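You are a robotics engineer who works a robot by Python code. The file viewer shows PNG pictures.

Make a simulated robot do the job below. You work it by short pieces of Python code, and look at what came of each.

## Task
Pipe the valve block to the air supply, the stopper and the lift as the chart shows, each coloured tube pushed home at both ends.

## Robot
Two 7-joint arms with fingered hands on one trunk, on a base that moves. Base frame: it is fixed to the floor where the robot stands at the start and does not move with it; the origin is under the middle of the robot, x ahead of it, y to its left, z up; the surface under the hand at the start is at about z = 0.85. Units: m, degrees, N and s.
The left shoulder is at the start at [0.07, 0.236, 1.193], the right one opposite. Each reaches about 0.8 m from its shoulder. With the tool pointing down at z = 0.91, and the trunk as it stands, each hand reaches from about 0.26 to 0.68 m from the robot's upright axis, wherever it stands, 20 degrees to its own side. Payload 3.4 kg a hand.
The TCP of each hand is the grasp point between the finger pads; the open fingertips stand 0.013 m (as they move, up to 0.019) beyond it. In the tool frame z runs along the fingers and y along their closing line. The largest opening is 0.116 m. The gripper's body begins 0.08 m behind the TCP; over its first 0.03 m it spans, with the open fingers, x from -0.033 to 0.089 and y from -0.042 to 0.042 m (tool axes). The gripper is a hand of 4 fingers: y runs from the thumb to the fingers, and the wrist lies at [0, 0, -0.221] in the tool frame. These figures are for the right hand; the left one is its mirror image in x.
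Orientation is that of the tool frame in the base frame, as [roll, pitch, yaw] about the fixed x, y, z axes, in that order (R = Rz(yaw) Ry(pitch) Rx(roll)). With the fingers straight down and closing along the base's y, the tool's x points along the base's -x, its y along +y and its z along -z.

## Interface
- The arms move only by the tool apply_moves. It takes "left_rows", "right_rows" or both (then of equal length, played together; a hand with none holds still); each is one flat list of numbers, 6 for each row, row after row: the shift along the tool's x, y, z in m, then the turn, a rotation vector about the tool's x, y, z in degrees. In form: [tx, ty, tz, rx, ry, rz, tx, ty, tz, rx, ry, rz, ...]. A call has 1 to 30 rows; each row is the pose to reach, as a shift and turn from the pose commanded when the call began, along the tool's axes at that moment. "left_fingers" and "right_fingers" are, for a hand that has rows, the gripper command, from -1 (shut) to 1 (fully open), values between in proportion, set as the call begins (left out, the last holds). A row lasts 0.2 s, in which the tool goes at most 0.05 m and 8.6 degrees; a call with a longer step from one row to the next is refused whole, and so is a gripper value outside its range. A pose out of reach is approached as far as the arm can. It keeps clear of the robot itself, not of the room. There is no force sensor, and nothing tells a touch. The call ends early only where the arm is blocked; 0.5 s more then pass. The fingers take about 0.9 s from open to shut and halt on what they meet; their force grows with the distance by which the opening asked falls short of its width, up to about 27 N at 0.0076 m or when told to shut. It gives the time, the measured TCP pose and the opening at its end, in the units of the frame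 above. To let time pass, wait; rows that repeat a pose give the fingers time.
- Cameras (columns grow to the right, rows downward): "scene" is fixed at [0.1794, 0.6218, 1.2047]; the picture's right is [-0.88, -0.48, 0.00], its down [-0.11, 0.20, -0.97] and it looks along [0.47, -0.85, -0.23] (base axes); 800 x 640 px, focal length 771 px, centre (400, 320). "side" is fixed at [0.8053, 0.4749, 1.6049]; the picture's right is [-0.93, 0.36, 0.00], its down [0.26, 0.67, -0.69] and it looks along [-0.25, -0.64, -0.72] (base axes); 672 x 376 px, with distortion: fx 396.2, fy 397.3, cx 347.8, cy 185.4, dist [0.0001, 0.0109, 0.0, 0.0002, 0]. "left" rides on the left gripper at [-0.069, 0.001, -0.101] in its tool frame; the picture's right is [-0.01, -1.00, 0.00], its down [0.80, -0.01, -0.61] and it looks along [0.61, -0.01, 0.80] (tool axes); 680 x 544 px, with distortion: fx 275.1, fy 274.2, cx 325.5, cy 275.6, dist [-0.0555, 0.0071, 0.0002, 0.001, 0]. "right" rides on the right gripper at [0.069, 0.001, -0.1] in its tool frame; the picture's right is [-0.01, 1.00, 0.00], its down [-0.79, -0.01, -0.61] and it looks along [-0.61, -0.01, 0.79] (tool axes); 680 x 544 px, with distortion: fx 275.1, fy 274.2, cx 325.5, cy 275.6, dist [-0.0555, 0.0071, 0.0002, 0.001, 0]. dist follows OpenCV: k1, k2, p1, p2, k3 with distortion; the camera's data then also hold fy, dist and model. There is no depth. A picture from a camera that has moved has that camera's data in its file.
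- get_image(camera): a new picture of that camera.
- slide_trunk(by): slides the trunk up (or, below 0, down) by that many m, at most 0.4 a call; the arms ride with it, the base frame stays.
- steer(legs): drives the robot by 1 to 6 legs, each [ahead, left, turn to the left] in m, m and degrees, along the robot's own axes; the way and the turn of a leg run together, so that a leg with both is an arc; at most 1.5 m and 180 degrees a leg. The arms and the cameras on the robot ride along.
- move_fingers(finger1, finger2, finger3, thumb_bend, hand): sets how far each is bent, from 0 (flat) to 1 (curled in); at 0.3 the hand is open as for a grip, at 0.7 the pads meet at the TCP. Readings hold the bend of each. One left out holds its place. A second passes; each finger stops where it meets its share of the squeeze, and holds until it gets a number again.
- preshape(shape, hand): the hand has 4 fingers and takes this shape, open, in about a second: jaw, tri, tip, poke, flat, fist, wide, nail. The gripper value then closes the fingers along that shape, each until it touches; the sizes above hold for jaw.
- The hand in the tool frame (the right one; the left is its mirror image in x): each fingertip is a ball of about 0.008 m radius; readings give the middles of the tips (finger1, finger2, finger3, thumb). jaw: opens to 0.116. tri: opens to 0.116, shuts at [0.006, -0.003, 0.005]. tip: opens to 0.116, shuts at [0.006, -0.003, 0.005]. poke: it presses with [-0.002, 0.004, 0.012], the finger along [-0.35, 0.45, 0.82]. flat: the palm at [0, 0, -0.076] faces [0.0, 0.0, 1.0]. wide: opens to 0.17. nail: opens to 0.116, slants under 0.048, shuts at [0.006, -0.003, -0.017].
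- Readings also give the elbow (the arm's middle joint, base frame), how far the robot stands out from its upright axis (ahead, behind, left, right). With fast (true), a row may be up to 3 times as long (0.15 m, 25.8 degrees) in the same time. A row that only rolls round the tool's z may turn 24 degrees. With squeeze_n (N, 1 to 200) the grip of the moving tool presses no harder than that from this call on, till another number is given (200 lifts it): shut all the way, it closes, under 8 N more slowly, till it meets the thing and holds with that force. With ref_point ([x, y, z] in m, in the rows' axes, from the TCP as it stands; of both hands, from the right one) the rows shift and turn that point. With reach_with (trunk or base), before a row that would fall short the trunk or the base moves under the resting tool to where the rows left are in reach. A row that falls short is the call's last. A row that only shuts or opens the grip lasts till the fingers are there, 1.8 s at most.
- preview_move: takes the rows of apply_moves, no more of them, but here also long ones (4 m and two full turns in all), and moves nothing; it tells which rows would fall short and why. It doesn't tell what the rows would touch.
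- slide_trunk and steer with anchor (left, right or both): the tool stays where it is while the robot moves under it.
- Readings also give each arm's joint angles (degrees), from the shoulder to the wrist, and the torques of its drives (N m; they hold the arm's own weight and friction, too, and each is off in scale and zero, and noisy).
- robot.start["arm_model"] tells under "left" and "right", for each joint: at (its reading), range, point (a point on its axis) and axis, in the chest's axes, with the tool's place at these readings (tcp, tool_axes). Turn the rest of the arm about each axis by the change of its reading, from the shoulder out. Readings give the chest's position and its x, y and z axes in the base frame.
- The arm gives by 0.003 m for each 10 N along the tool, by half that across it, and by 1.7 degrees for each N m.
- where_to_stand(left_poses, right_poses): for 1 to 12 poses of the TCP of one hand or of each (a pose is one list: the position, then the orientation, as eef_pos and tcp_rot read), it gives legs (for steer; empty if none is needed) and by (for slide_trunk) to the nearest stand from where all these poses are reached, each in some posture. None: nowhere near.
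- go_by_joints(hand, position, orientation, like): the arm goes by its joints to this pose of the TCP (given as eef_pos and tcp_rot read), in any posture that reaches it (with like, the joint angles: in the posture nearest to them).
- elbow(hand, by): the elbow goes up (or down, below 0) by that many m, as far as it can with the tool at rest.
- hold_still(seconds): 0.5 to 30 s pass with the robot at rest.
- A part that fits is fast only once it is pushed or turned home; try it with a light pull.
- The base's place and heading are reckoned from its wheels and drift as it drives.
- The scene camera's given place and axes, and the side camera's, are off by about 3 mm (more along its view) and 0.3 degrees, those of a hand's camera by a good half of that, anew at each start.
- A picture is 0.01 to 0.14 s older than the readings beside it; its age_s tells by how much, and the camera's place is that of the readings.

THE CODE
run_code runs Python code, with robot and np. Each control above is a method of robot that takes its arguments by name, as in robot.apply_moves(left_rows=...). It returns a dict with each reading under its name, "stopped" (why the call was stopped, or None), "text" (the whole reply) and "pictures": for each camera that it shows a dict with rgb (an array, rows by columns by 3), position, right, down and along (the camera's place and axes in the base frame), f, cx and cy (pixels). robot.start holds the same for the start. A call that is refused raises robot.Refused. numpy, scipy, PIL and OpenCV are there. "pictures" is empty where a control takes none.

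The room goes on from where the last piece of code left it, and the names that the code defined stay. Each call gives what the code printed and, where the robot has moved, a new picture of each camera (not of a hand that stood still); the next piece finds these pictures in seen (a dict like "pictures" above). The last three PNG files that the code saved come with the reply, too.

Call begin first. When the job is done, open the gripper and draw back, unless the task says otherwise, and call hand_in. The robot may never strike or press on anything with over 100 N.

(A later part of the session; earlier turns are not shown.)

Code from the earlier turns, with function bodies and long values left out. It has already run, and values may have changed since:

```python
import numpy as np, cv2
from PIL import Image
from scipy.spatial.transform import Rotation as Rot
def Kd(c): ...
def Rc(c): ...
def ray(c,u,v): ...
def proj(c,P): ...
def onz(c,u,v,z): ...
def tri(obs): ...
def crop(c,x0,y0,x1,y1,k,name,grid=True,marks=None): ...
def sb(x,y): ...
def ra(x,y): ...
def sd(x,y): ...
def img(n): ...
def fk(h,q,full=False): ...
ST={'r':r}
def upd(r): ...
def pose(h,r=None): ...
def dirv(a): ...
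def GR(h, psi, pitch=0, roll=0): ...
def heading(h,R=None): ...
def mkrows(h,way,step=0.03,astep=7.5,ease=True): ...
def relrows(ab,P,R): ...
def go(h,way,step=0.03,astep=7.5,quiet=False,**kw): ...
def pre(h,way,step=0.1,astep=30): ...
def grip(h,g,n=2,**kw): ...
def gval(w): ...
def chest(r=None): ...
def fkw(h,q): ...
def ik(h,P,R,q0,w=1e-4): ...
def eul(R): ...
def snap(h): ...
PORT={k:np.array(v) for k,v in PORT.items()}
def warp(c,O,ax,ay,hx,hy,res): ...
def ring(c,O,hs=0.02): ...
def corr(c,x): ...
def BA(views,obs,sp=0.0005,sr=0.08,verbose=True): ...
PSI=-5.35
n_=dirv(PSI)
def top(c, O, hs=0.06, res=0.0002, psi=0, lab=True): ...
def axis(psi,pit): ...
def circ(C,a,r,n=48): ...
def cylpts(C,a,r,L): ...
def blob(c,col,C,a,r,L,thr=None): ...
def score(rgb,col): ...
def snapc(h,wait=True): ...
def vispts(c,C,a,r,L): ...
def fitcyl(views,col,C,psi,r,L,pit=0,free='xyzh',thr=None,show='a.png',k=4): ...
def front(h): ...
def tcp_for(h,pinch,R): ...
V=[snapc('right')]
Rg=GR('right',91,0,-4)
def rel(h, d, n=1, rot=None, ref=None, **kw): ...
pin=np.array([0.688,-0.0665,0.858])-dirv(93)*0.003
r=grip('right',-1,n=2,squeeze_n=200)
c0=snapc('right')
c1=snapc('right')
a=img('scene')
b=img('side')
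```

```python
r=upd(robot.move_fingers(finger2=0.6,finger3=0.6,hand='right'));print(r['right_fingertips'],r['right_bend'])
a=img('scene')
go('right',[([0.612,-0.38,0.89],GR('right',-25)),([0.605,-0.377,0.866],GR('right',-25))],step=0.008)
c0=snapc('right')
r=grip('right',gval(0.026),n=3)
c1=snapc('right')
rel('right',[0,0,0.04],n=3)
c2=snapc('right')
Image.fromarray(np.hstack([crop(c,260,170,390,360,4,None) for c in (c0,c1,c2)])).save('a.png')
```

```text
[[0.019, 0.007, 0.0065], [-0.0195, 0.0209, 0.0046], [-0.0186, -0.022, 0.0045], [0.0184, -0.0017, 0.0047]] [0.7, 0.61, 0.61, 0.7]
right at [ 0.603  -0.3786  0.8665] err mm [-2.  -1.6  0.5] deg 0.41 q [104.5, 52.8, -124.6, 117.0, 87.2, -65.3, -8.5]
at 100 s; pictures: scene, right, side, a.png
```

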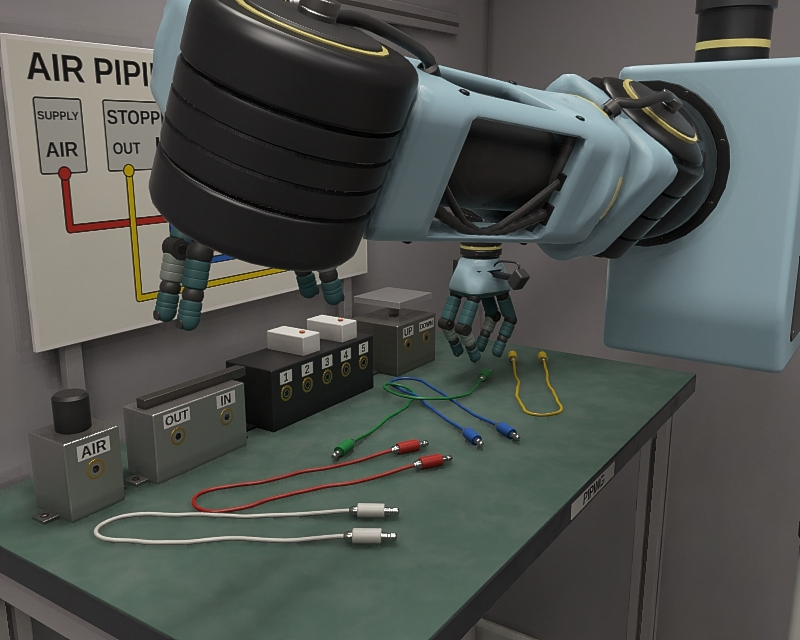

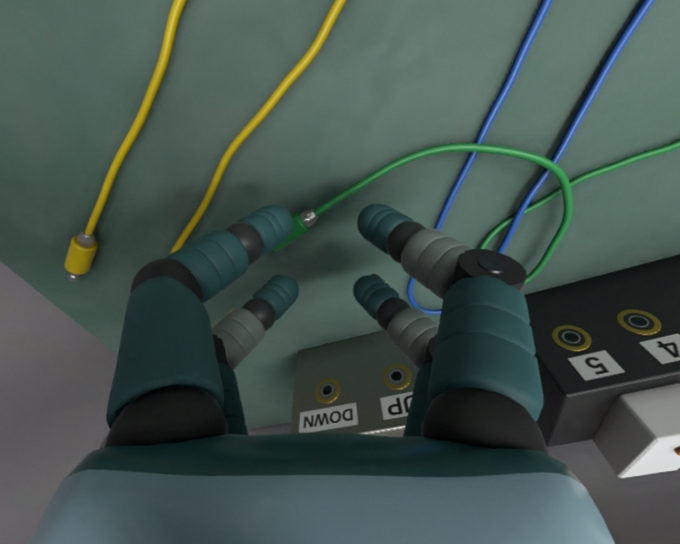

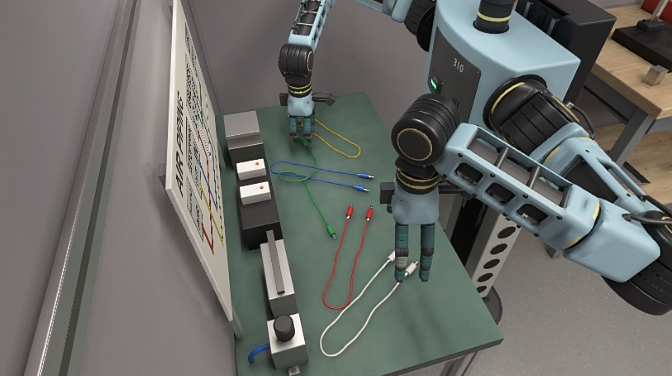

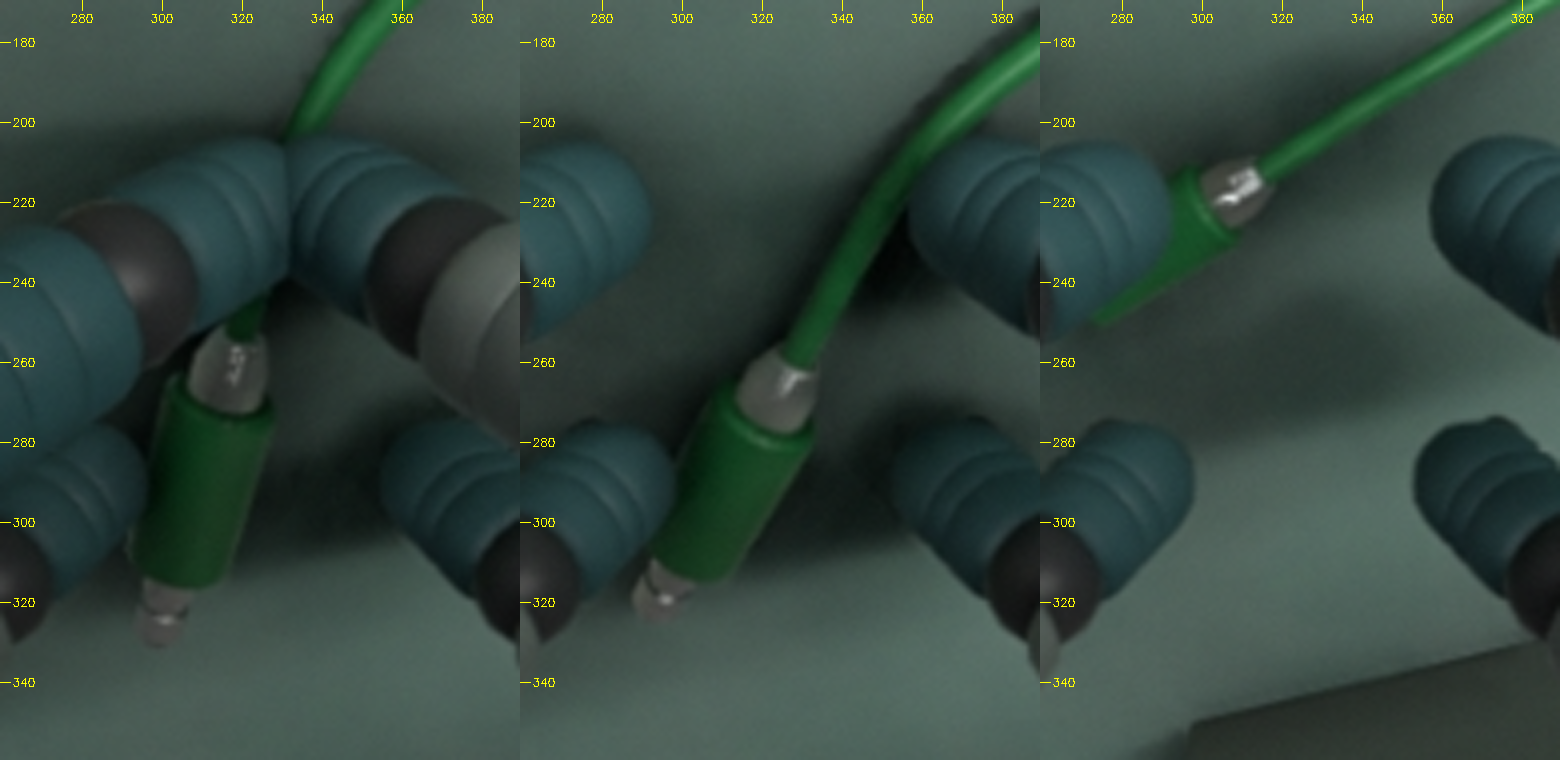

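```python
TZ=0.851
DIM={'green':(0.0069,0.0255,0.014)}
def guess(c,rear,frontpx,col):
    r_,L,_=DIM[col];a=onz(c,*rear,TZ+r_);b=onz(c,*frontpx,TZ+r_);d=(b-a)/np.linalg.norm(b-a)
    return a+d*L/2,np.degrees(np.arctan2(d[1],d[0]))
def near(a,ref): return ref+(a-ref+180)%360-180
def turnway(h,P,psi,z=None,pitch=0,n=None):
    # waypoints turning from the present heading to psi (psi is not wrapped)
    p0,R0=pose(h);h0=near(heading(h),HD[h]);n=n or max(1,int(np.ceil(abs(psi-h0)/60)))
    HD[h]=psi
    return [(p0+(np.array(P)-p0)*i/n,GR(h,h0+(psi-h0)*i/n,pitch*i/n)) for i in range(1,n+1)]
HD={'right':-25,'left':-20}
def locate(h,col,C,psi,op=0.03,hts=(0.06,0.03),thr=None):
    r_,L,_=DIM[col]
    for i,ht in enumerate(hts):
        P=tcp_for(h,np.r_[C[:2],TZ+0.009+ht]+dirv(psi)*(0.035 if i==0 else 0),GR(h,psi))
        go(h,turnway(h,P,psi),quiet=True,**{h+'_fingers':gval(op)})
        c=snapc(h);x=fitcyl([c],col,np.r_[C[:2],TZ+r_],psi,r_,L,free='xyh',thr=thr,show='f%d.png'%i)
        C,psi=x[:3],x[3]
    return C,psi
C,psi=guess(c2,(303,223),(270,245),'green');print(C,psi)
C,psi=locate('right','green',C,psi)
```

```text
[ 0.6037 -0.4043  0.8579] -80.52085607033104
fit C [ 0.6013 -0.4047  0.8579] head -82.5 pitch 0.0 r 6.90 L 25.5 rms 0.47
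fit C [ 0.6031 -0.4044  0.8579] head -82.1 pitch 0.0 r 6.90 L 25.5 rms 0.78
at 104 s; pictures: scene, right, side, f0.png, f1.png
```

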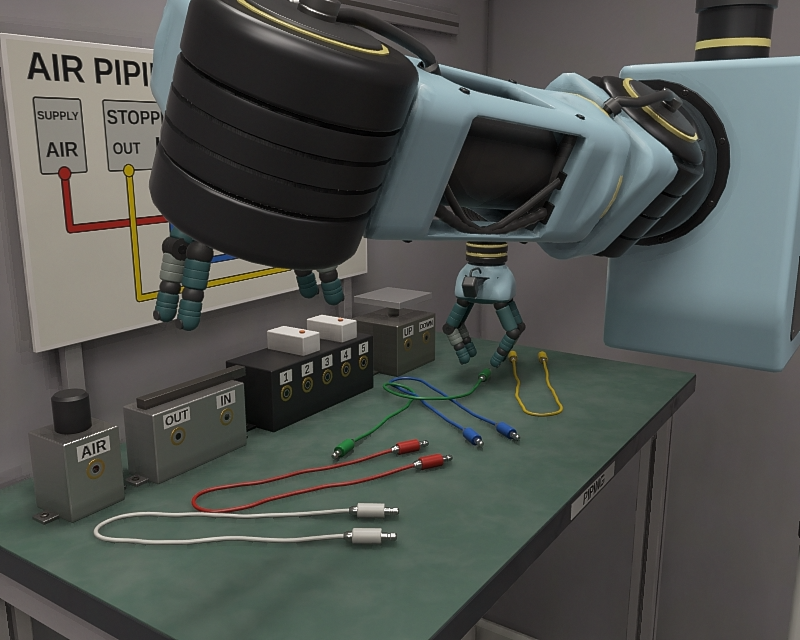

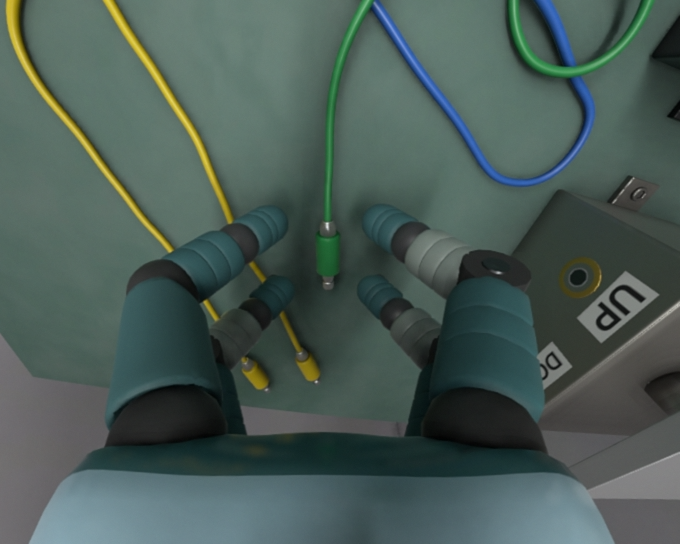

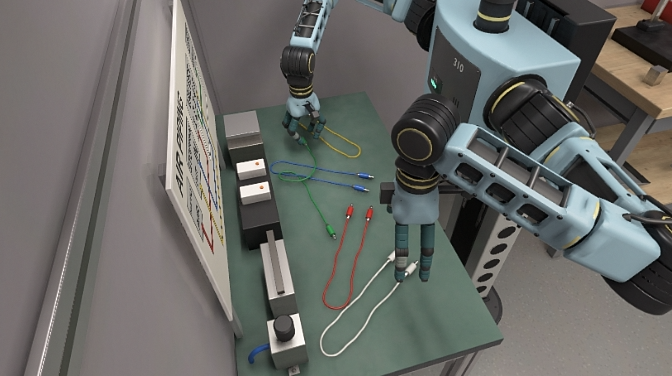

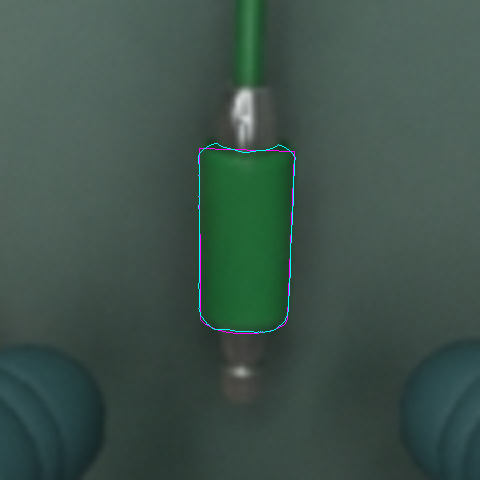

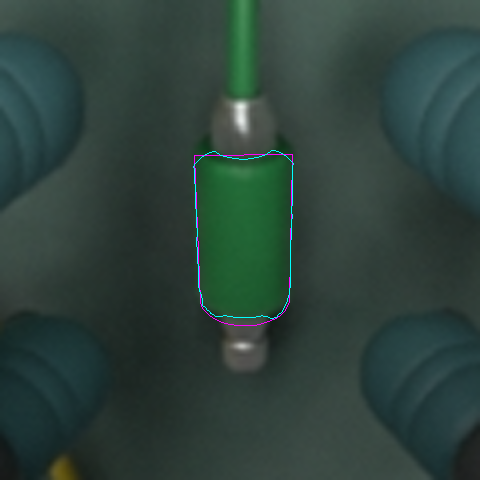

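```python
Rg=GR('right',psi)
pin=np.r_[0.6024,-0.4045,TZ+0.0085]-dirv(psi)*0.0025
go('right',(tcp_for('right',pin+[0,0,0.006],Rg),Rg),step=0.01,right_fingers=gval(0.022))
go('right',(tcp_for('right',pin+[0,0,-0.002],Rg),Rg),step=0.004)
print(ST['r']['right_joint torques'])
r=grip('right',-1,n=1,squeeze_n=8)
print(r['right_fingertips'],r['right_gripper_width'],pose('right')[0],r['right_joint torques'])
c0=snapc('right')
rel('right',[0,0,0.02],n=3)
c1=snapc('right');print(ST['r']['right_fingertips'])
Image.fromarray(np.hstack([crop(c,260,170,390,360,5,None) for c in (c0,c1)])).save('a.png')
crop(img('scene'),430,310,530,400,8,'b.png');
```

```text
right at [ 0.5987 -0.3826  0.8705] err mm [-0.7473  0.6037  0.    ] deg 0.28 q [106.4, 53.7, -125.8, 118.4, 87.8, -65.8, 48.3]
right at [ 0.5988 -0.383   0.8638] err mm [-0.6473  0.2037  1.3   ] deg 0.36 q [105.5, 53.4, -126.0, 117.8, 87.1, -65.1, 48.3]
[8.06, -1.81, 5.41, -0.13, 0.02, 0.14, -0.02]
[[0.019, 0.0079, 0.0058], [-0.0188, 0.0123, 0.0041], [-0.0193, -0.0119, 0.004], [0.0182, -0.0054, 0.0062]] 0.0 [ 0.5981 -0.3827  0.8636] [7.4, -1.4, 4.03, 0.21, -0.03, 0.07, 0.07]
[[0.019, 0.0079, 0.0058], [-0.0188, 0.0123, 0.0041], [-0.0186, -0.0113, 0.0044], [0.0182, -0.0054, 0.0062]]
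at 110 s; pictures: scene, right, side, a.png, b.png
```

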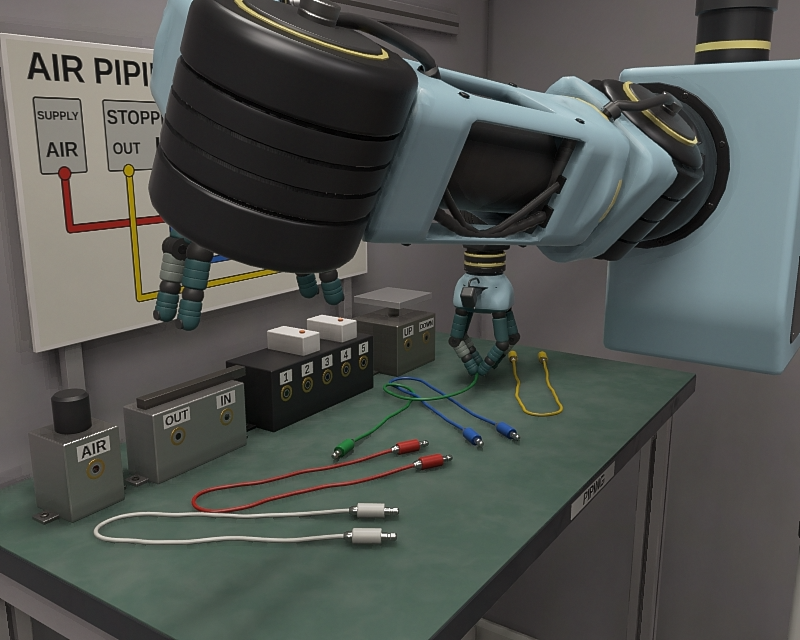

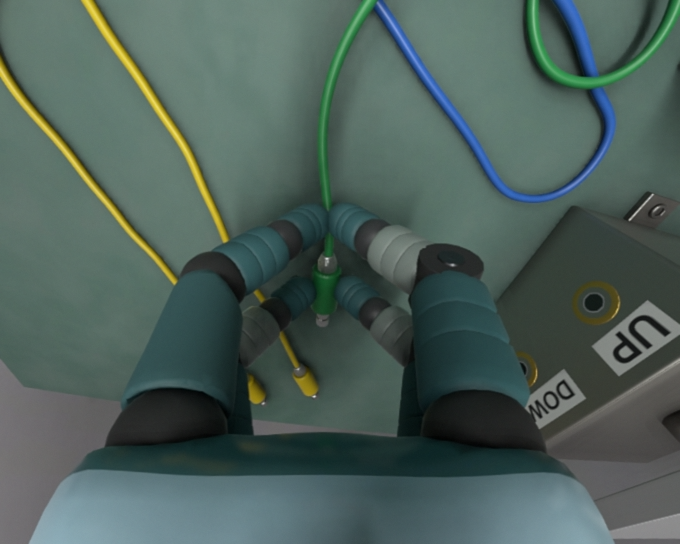

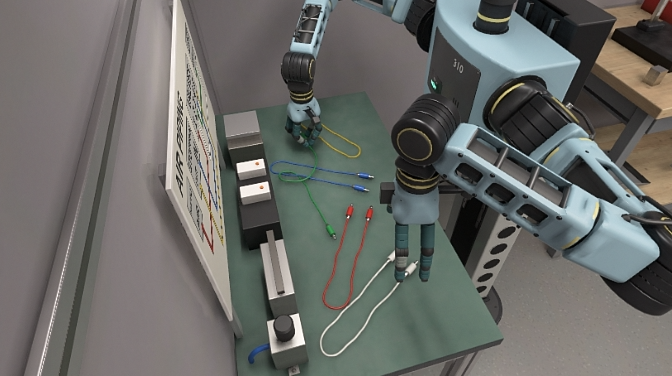

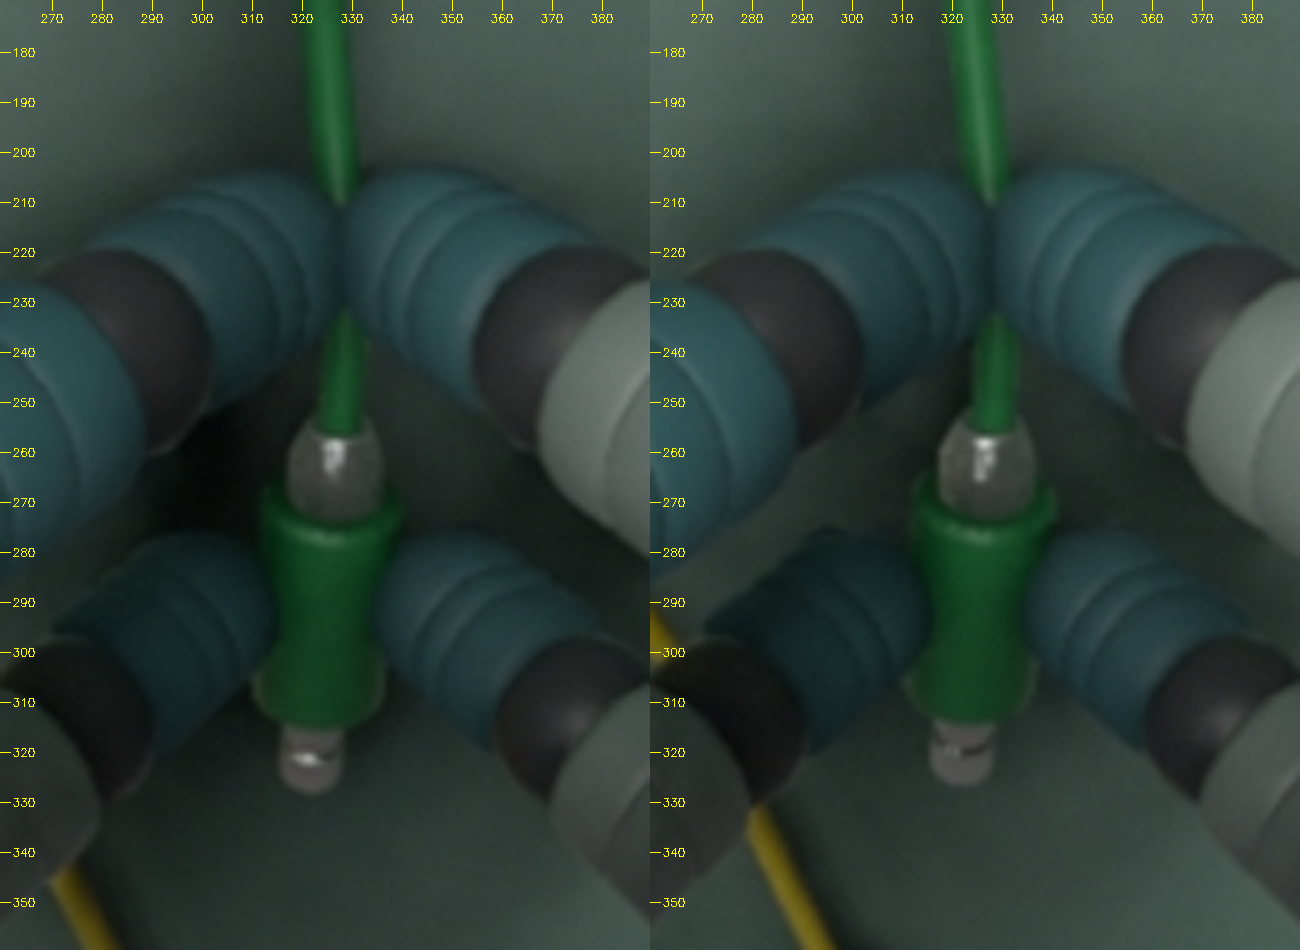

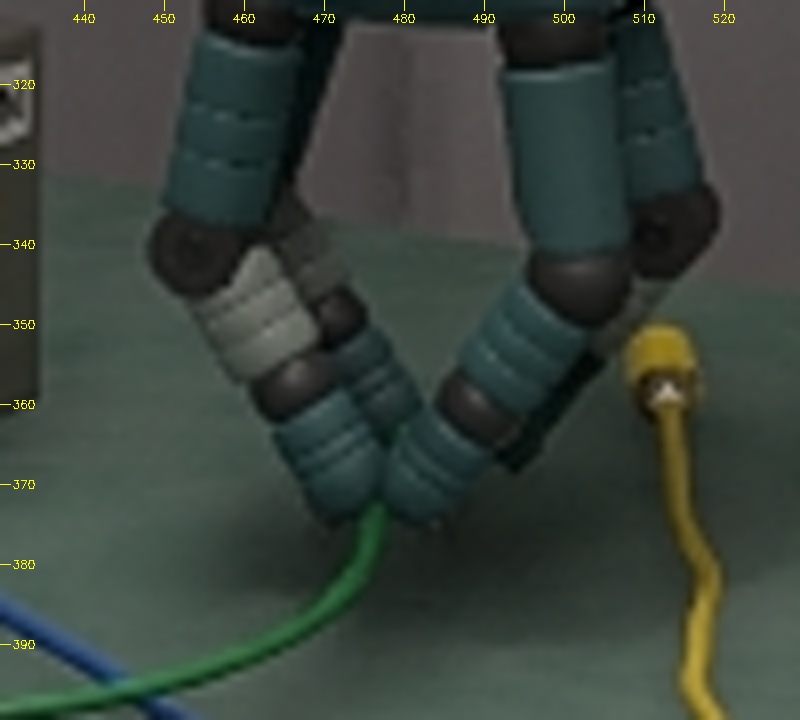

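```python
Rp=GR('right',PSI)
P=tcp_for('right',PORT['UP']-n_*(0.03+0.03),Rp)
go('right',[(pose('right')[0]+[0,0,0.015],None)]+turnway('right',P,PSI),step=0.01,astep=6)
c2=snapc('right');a=img('scene');print(ST['r']['right_fingertips'])
upd(robot.hold_still(seconds=5));c3=snapc('right')
Image.fromarray(np.hstack([crop(c,260,200,390,380,5,None) for c in (c2,c3)])).save('a.png')
crop(a,390,300,490,380,10,'b.png');
```

```text
right at [ 0.6398 -0.3697  0.9008] err mm [-0.1581  1.7224 -0.3452] deg 0.18 q [105.1, 48.1, -119.9, 109.5, 93.7, -69.3, -32.6]
[[0.019, 0.0079, 0.0058], [-0.0183, 0.0062, 0.0016], [-0.0191, -0.006, 0.002], [0.0184, -0.0053, 0.006]]
at 120 s; pictures: scene, right, side, a.png, b.png
```

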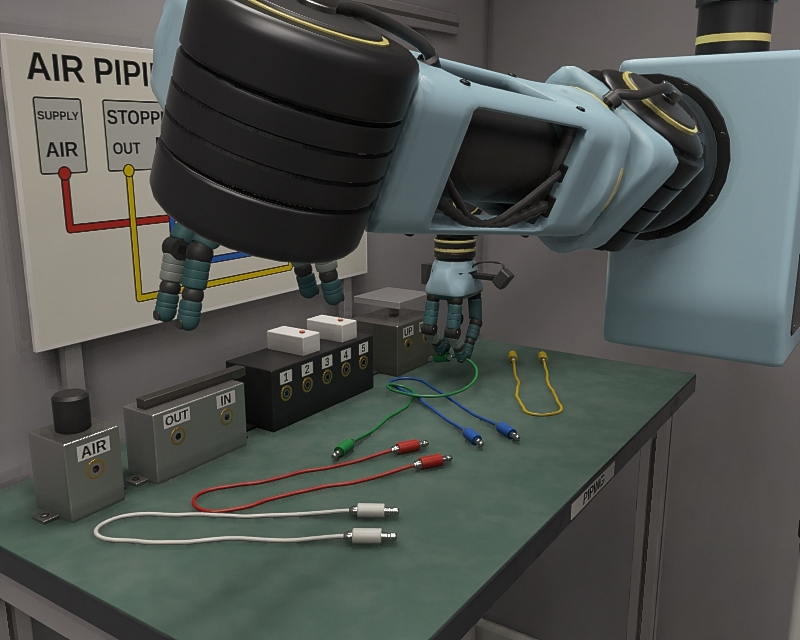

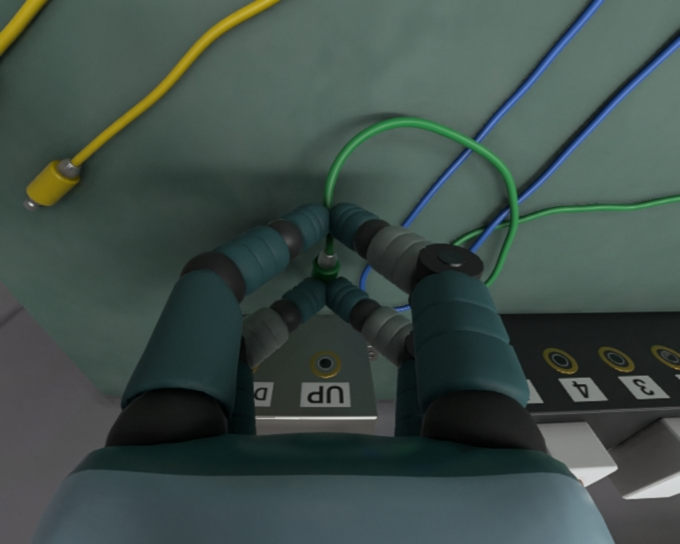

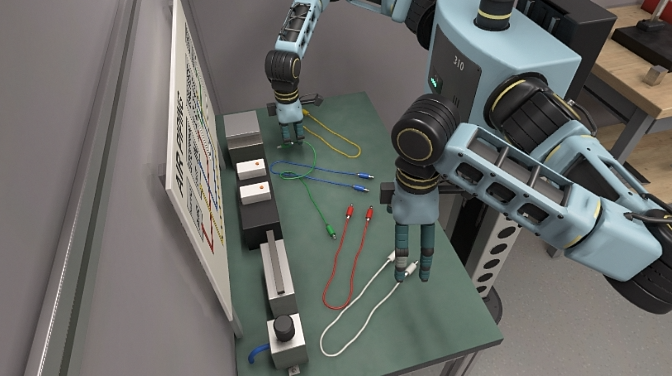

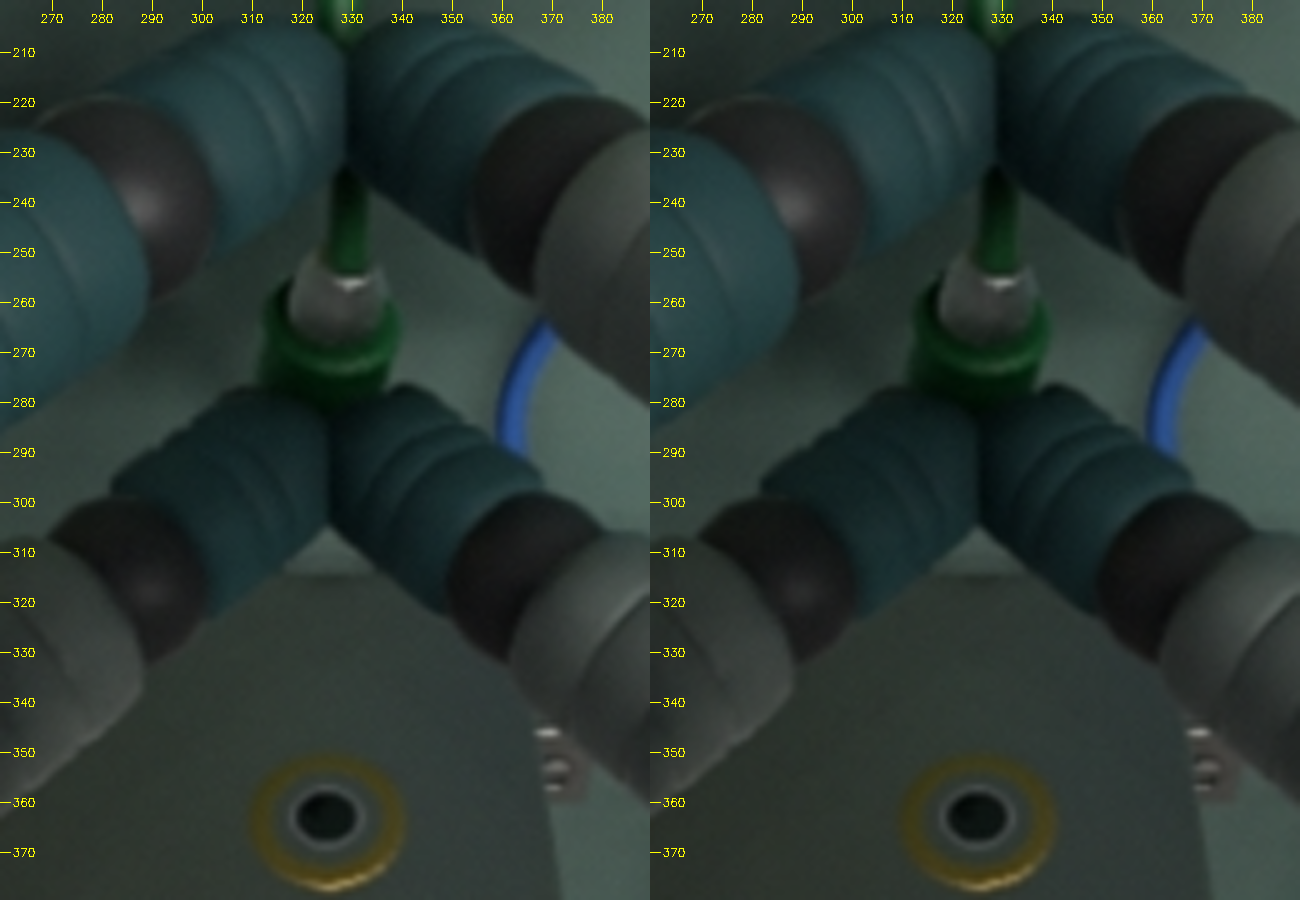

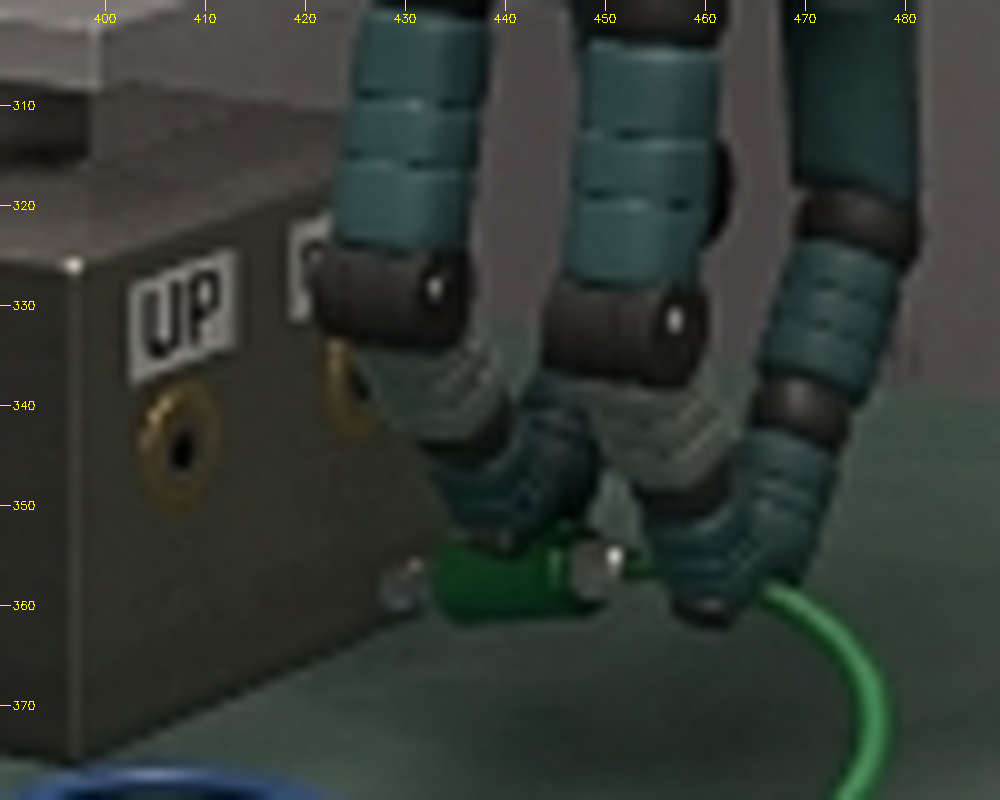

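```python
r=upd(robot.move_fingers(finger2=0.6,finger3=0.6,hand='right'))
Rg=GR('right',-80)
P=tcp_for('right',np.array([0.612,-0.395,TZ+0.010]),Rg)
go('right',turnway('right',P+[0,0,0.025],-80)+[(P,None)],step=0.01,astep=6)
grip('right',gval(0.026),n=3,squeeze_n=200)
rel('right',[0,0,0.03],n=3)
C,psi=locate('right','green',np.array([0.612,-0.395,0.858]),-80)
upd(robot.preshape(shape='nail',hand='right'))
r=grip('right',gval(0.024),n=3);print(r['right_fingertips'],r['right_gripper_width'])
crop(img('scene'),430,300,530,400,8,'b.png');
```

```text
right at [ 0.6078 -0.3769  0.8657] err mm [-0.9007 -0.6113 -0.3   ] deg 0.20 q [104.4, 51.7, -124.5, 116.0, 88.0, -65.4, 45.9]
fit C [ 0.6145 -0.3965  0.8579] head -68.8 pitch 0.0 r 6.90 L 25.5 rms 0.62
fit C [ 0.6146 -0.3977  0.8579] head -68.7 pitch 0.0 r 6.90 L 25.5 rms 1.18
[[0.0189, 0.0195, -0.019], [-0.019, 0.019, -0.0173], [-0.0188, -0.0192, -0.0188], [0.0175, -0.0196, -0.0181]] 0.024
at 134 s; pictures: scene, right, side, f0.png, f1.png, b.png
```

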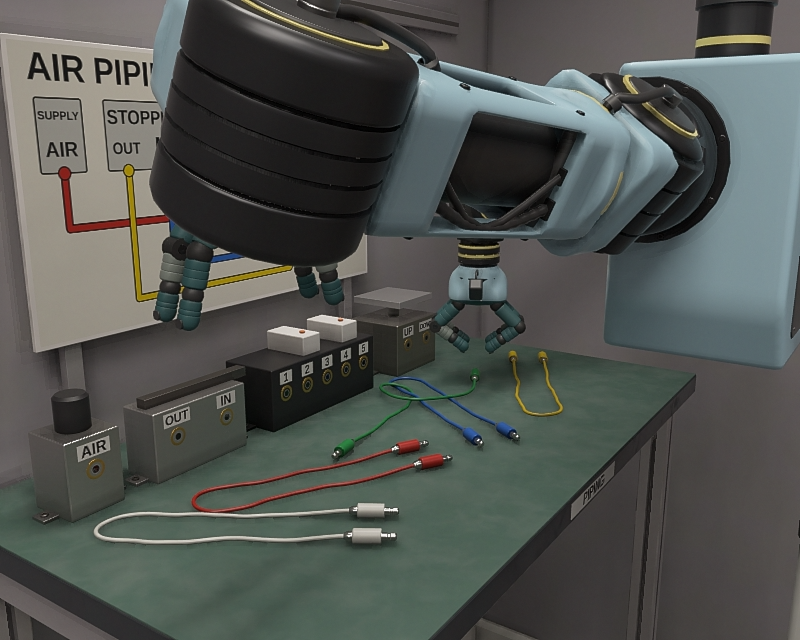

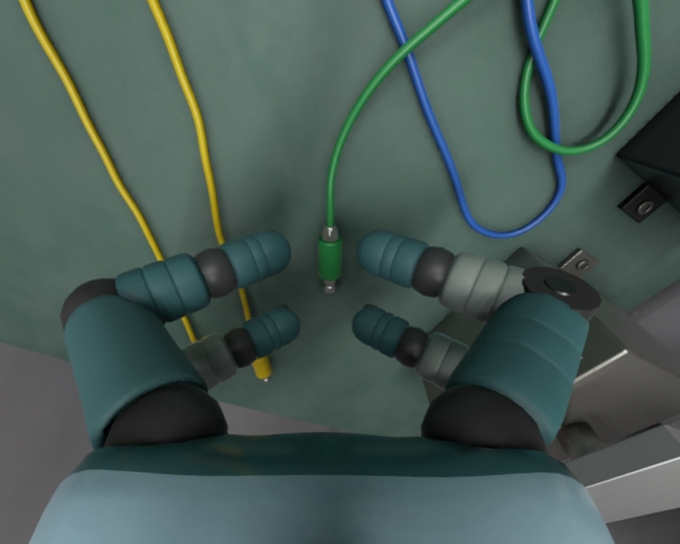

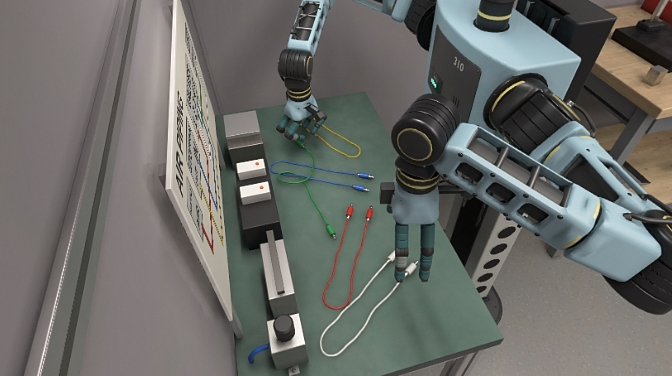

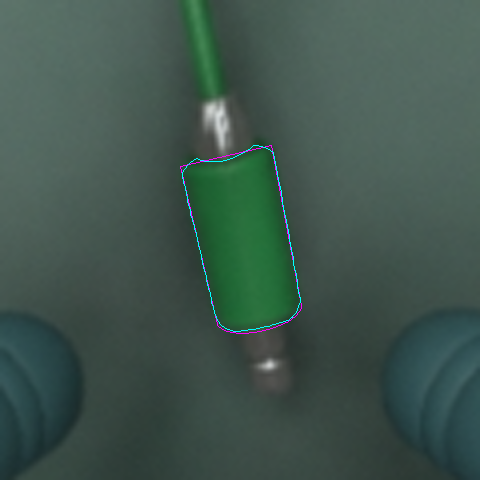

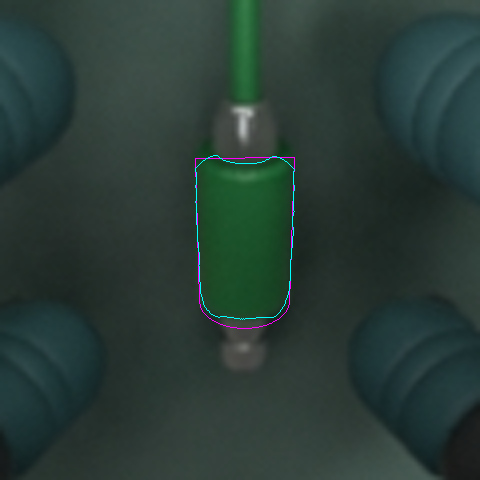

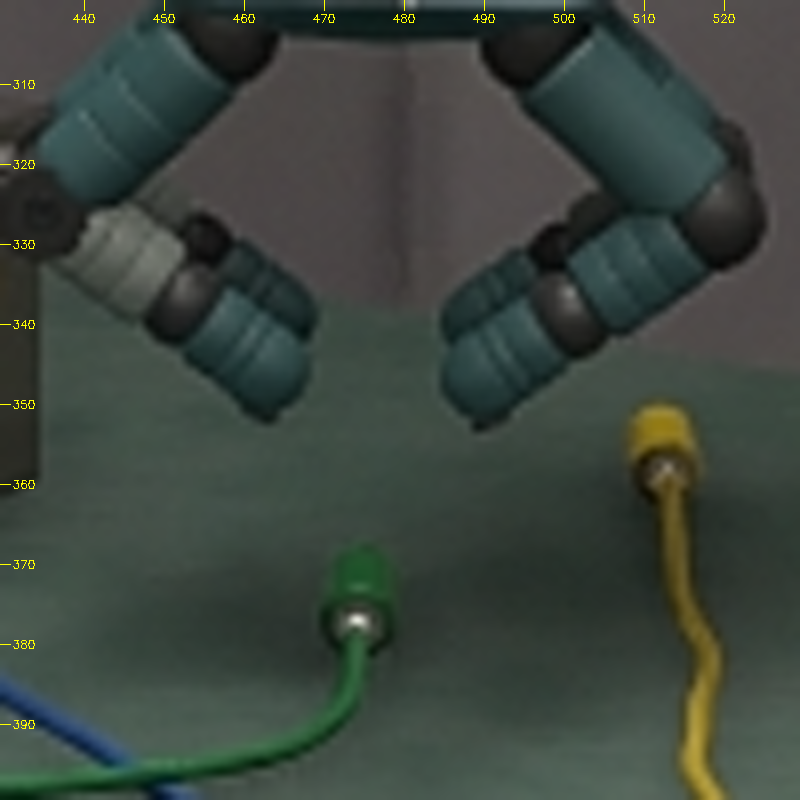

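```python
def frontn(h): return np.array([-0.019 if h=='right' else 0.019,0,-0.018])
Rg=GR('right',psi)
pin=np.r_[C[:2],TZ+0.009]-dirv(psi)*0.002
go('right',(pin+[0,0,0.006]-Rg@frontn('right'),Rg),step=0.01)
for i in range(4):
    r=rel('right',[0,0,-0.002]);P,R=pose('right')
    print(P,(P+np.array(r['right_fingertips'])@R.T)[:,2],r['right_joint torques'])
r=grip('right',-1,n=1,squeeze_n=8)
print(r['right_fingertips'],r['right_gripper_width'],pose('right')[0],r['right_joint torques'])
c0=snapc('right')
rel('right',[0,0,0.024],n=3)
c1=snapc('right');print(ST['r']['right_fingertips'])
upd(robot.hold_still(seconds=8));c2=snapc('right');print(ST['r']['right_fingertips'])
Image.fromarray(np.hstack([crop(c,270,200,380,380,5,None) for c in (c0,c1,c2)])).save('a.png')
crop(img('scene'),430,300,530,400,8,'b.png');
```

```text
right at [ 0.6081 -0.3782  0.8475] err mm [ 1.0865 -0.0143 -0.5   ] deg 0.22 q [101.3, 50.9, -125.2, 114.5, 85.1, -62.9, 35.3]
[ 0.6076 -0.3799  0.8451] [0.8623 0.8635 0.8631 0.8631] [8.59, -1.9, 5.61, -0.27, -0.05, 0.15, 0.0]
[ 0.6077 -0.3806  0.8428] [0.86   0.8612 0.8608 0.8608] [8.65, -1.91, 5.66, -0.01, -0.06, 0.11, 0.06]
[ 0.6078 -0.378   0.8403] [0.8575 0.8587 0.8583 0.8583] [8.44, -1.33, 5.4, -0.18, 0.02, 0.15, -0.01]
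[ 0.6076 -0.3781  0.8399] [0.8571 0.8583 0.8579 0.8579] [7.03, -2.04, 4.49, -0.33, 0.0, 0.18, -0.01]
[[0.0185, 0.0112, -0.0175], [-0.0187, 0.0133, -0.0179], [-0.0187, -0.0134, -0.0179], [0.0185, -0.01, -0.0176]] 0.0068 [ 0.608  -0.3779  0.8401] [7.56, -1.86, 4.0, 0.18, -0.07, 0.18, 0.08]
[[0.0193, 0.0067, -0.0176], [-0.0187, 0.0132, -0.0178], [-0.02, -0.0115, -0.0179], [0.0195, -0.0068, -0.0178]]
[[0.0193, 0.0067, -0.0176], [-0.0187, 0.0132, -0.0178], [-0.02, -0.0115, -0.0179], [0.0195, -0.0068, -0.0178]]
at 150 s; pictures: scene, right, side, a.png, b.png
```

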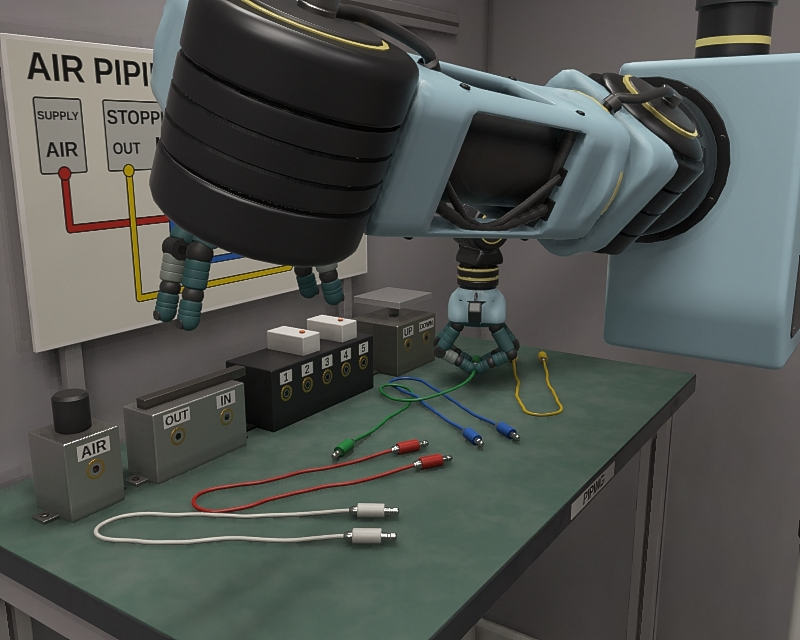

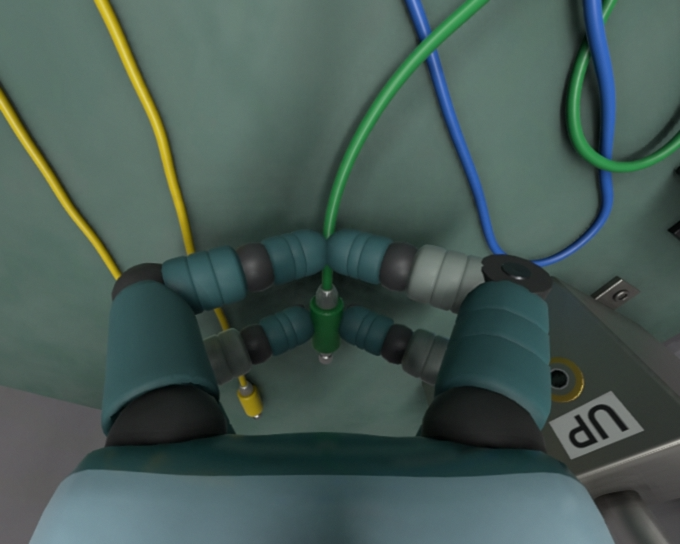

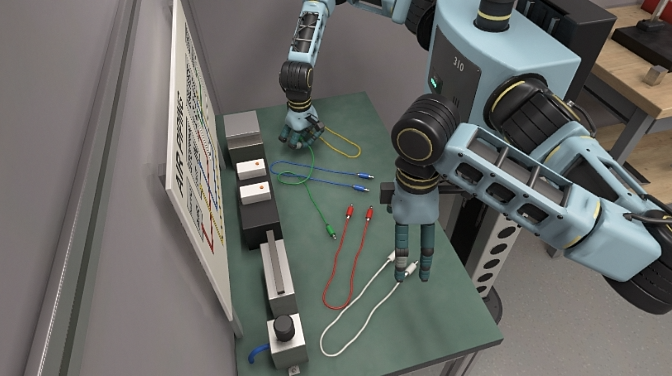

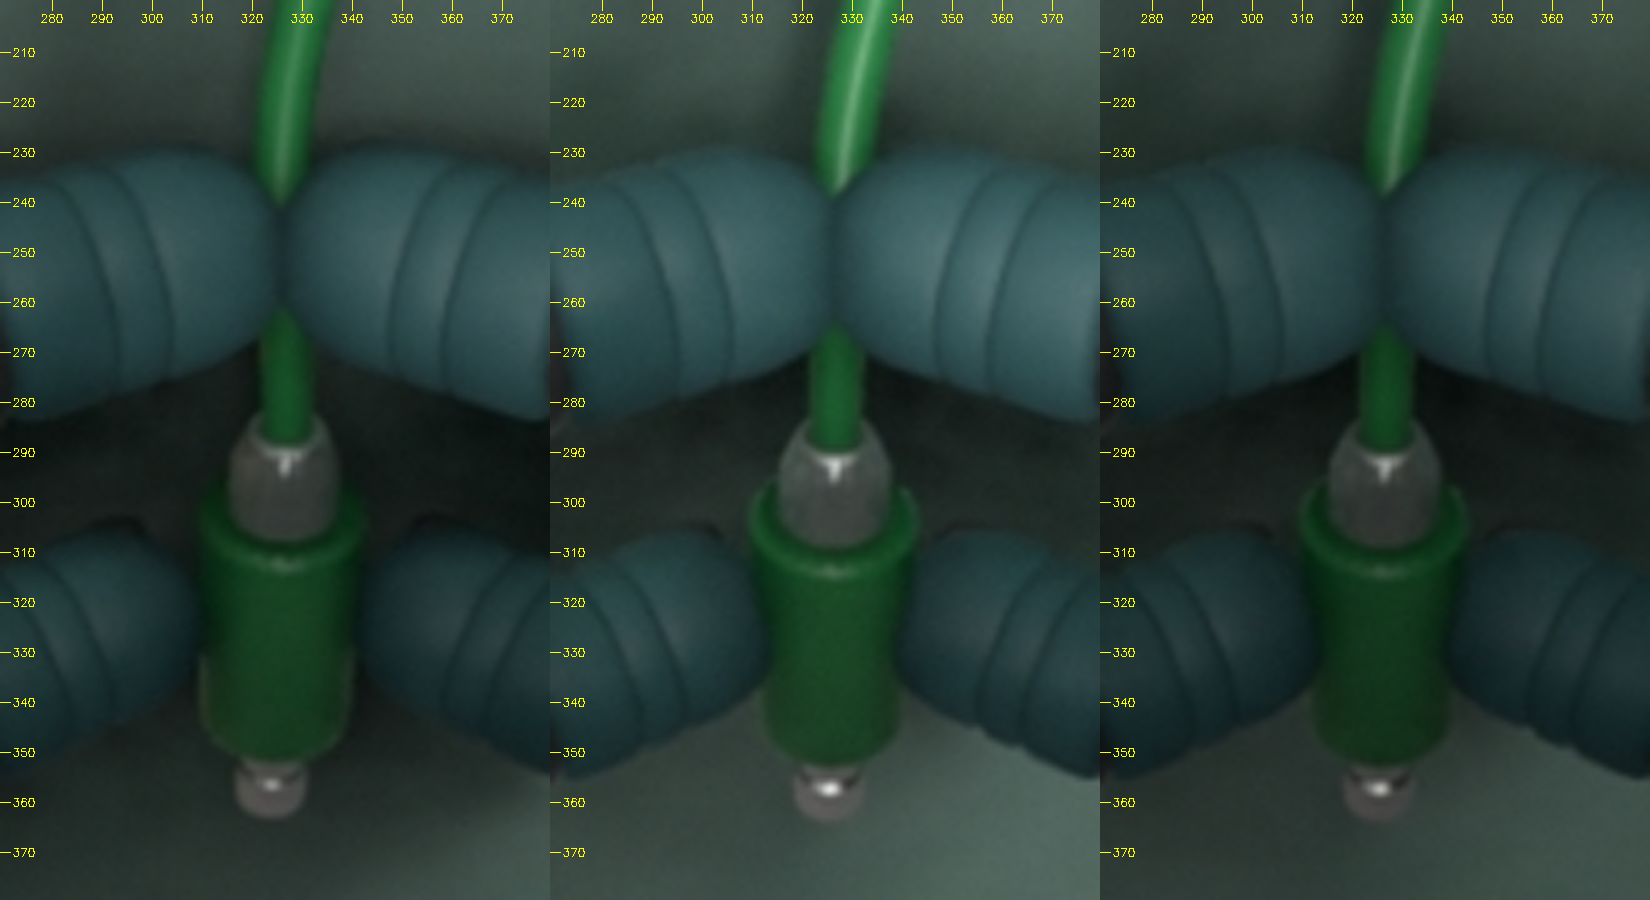

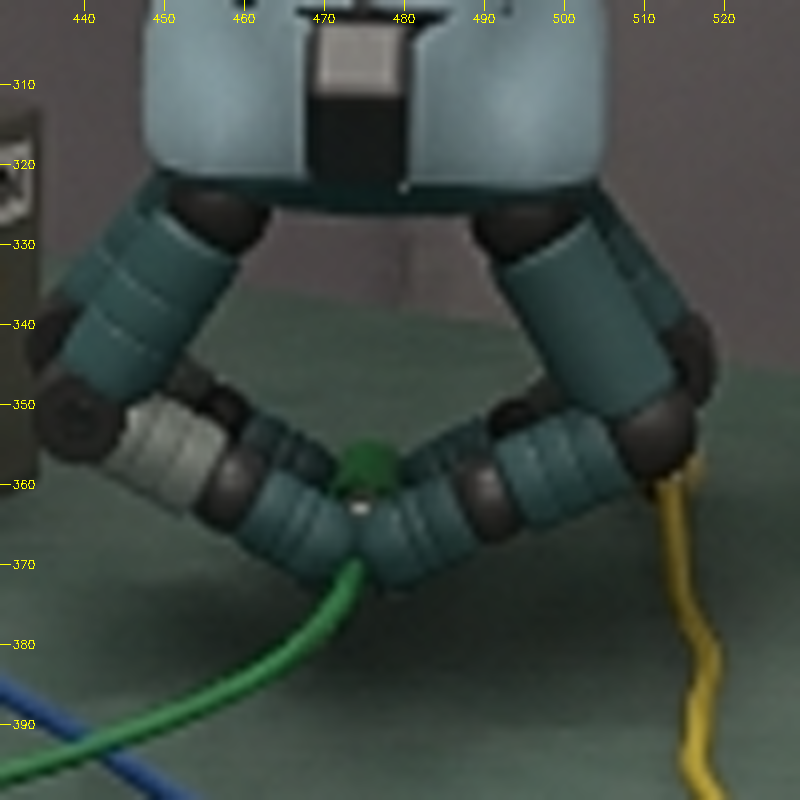

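```python
def camtool(h,views):
    ps=[c['R'].T@(c['position']-c['P']) for c in views];Rs=Rot.from_matrix([c['R'].T@Rc(c) for c in views]).mean().as_matrix()
    d=dict(views[0]);d['position']=np.mean(ps,0);d['right'],d['down'],d['along']=Rs.T;d.pop('rgb');return d
CT={'right':camtool('right',[c0,c1,c2]+V+[c3])}
print(CT['right']['position'],Rc(CT['right']))
def tpt(h,u,v,z): return onz(CT[h],u,v,z)
zt=-0.018
print('tip ball',tpt('right',325.7,357.3,zt),'rear rim top',tpt('right',326.3,314,zt-0.0065),'front top',tpt('right',325.8,352.5,zt-0.0065))
Rp=GR('right',PSI)
P=PORT['UP']-n_*(0.02+0.029)-Rp@frontn('right')
go('right',[(pose('right')[0]+[0,0,0.015],None)]+turnway('right',P,PSI),step=0.01,astep=6)
c2=snapc('right');print(ST['r']['right_fingertips'])
def avg(n,k=4):
    cs=[img(n) for i in range(k)];c=dict(cs[0]);c['rgb']=np.mean([a['rgb'] for a in cs],0).round().astype(np.uint8);return c
def bright(c,g=0.7):
    d=dict(c);d['rgb']=(255*(c['rgb']/255.)**g).astype(np.uint8);return d
crop(bright(c2),270,240,380,420,6,'a.png')
crop(bright(avg('scene')),390,310,470,370,14,'b.png');
```

```text
[ 0.0699  0.0008 -0.0995] [[-0.0046 -0.7949 -0.6067]
 [ 1.     -0.0022 -0.0047]
 [ 0.0024 -0.6067  0.7949]]
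tip ball [-0.0424  0.0001 -0.018 ] rear rim top [-0.006   0.0005 -0.0245] front top [-0.0299  0.0002 -0.0245]
right at [ 0.6512 -0.3736  0.8793] err mm [ 0.2898 -1.152   1.1548] deg 0.21 q [99.7, 46.7, -117.8, 105.1, 91.0, -68.0, -33.8]
[[0.0193, 0.0067, -0.0176], [-0.0187, 0.0132, -0.0178], [-0.02, -0.0115, -0.0179], [0.0195, -0.0068, -0.0178]]
at 154 s; pictures: scene, right, side, a.png, b.png
```

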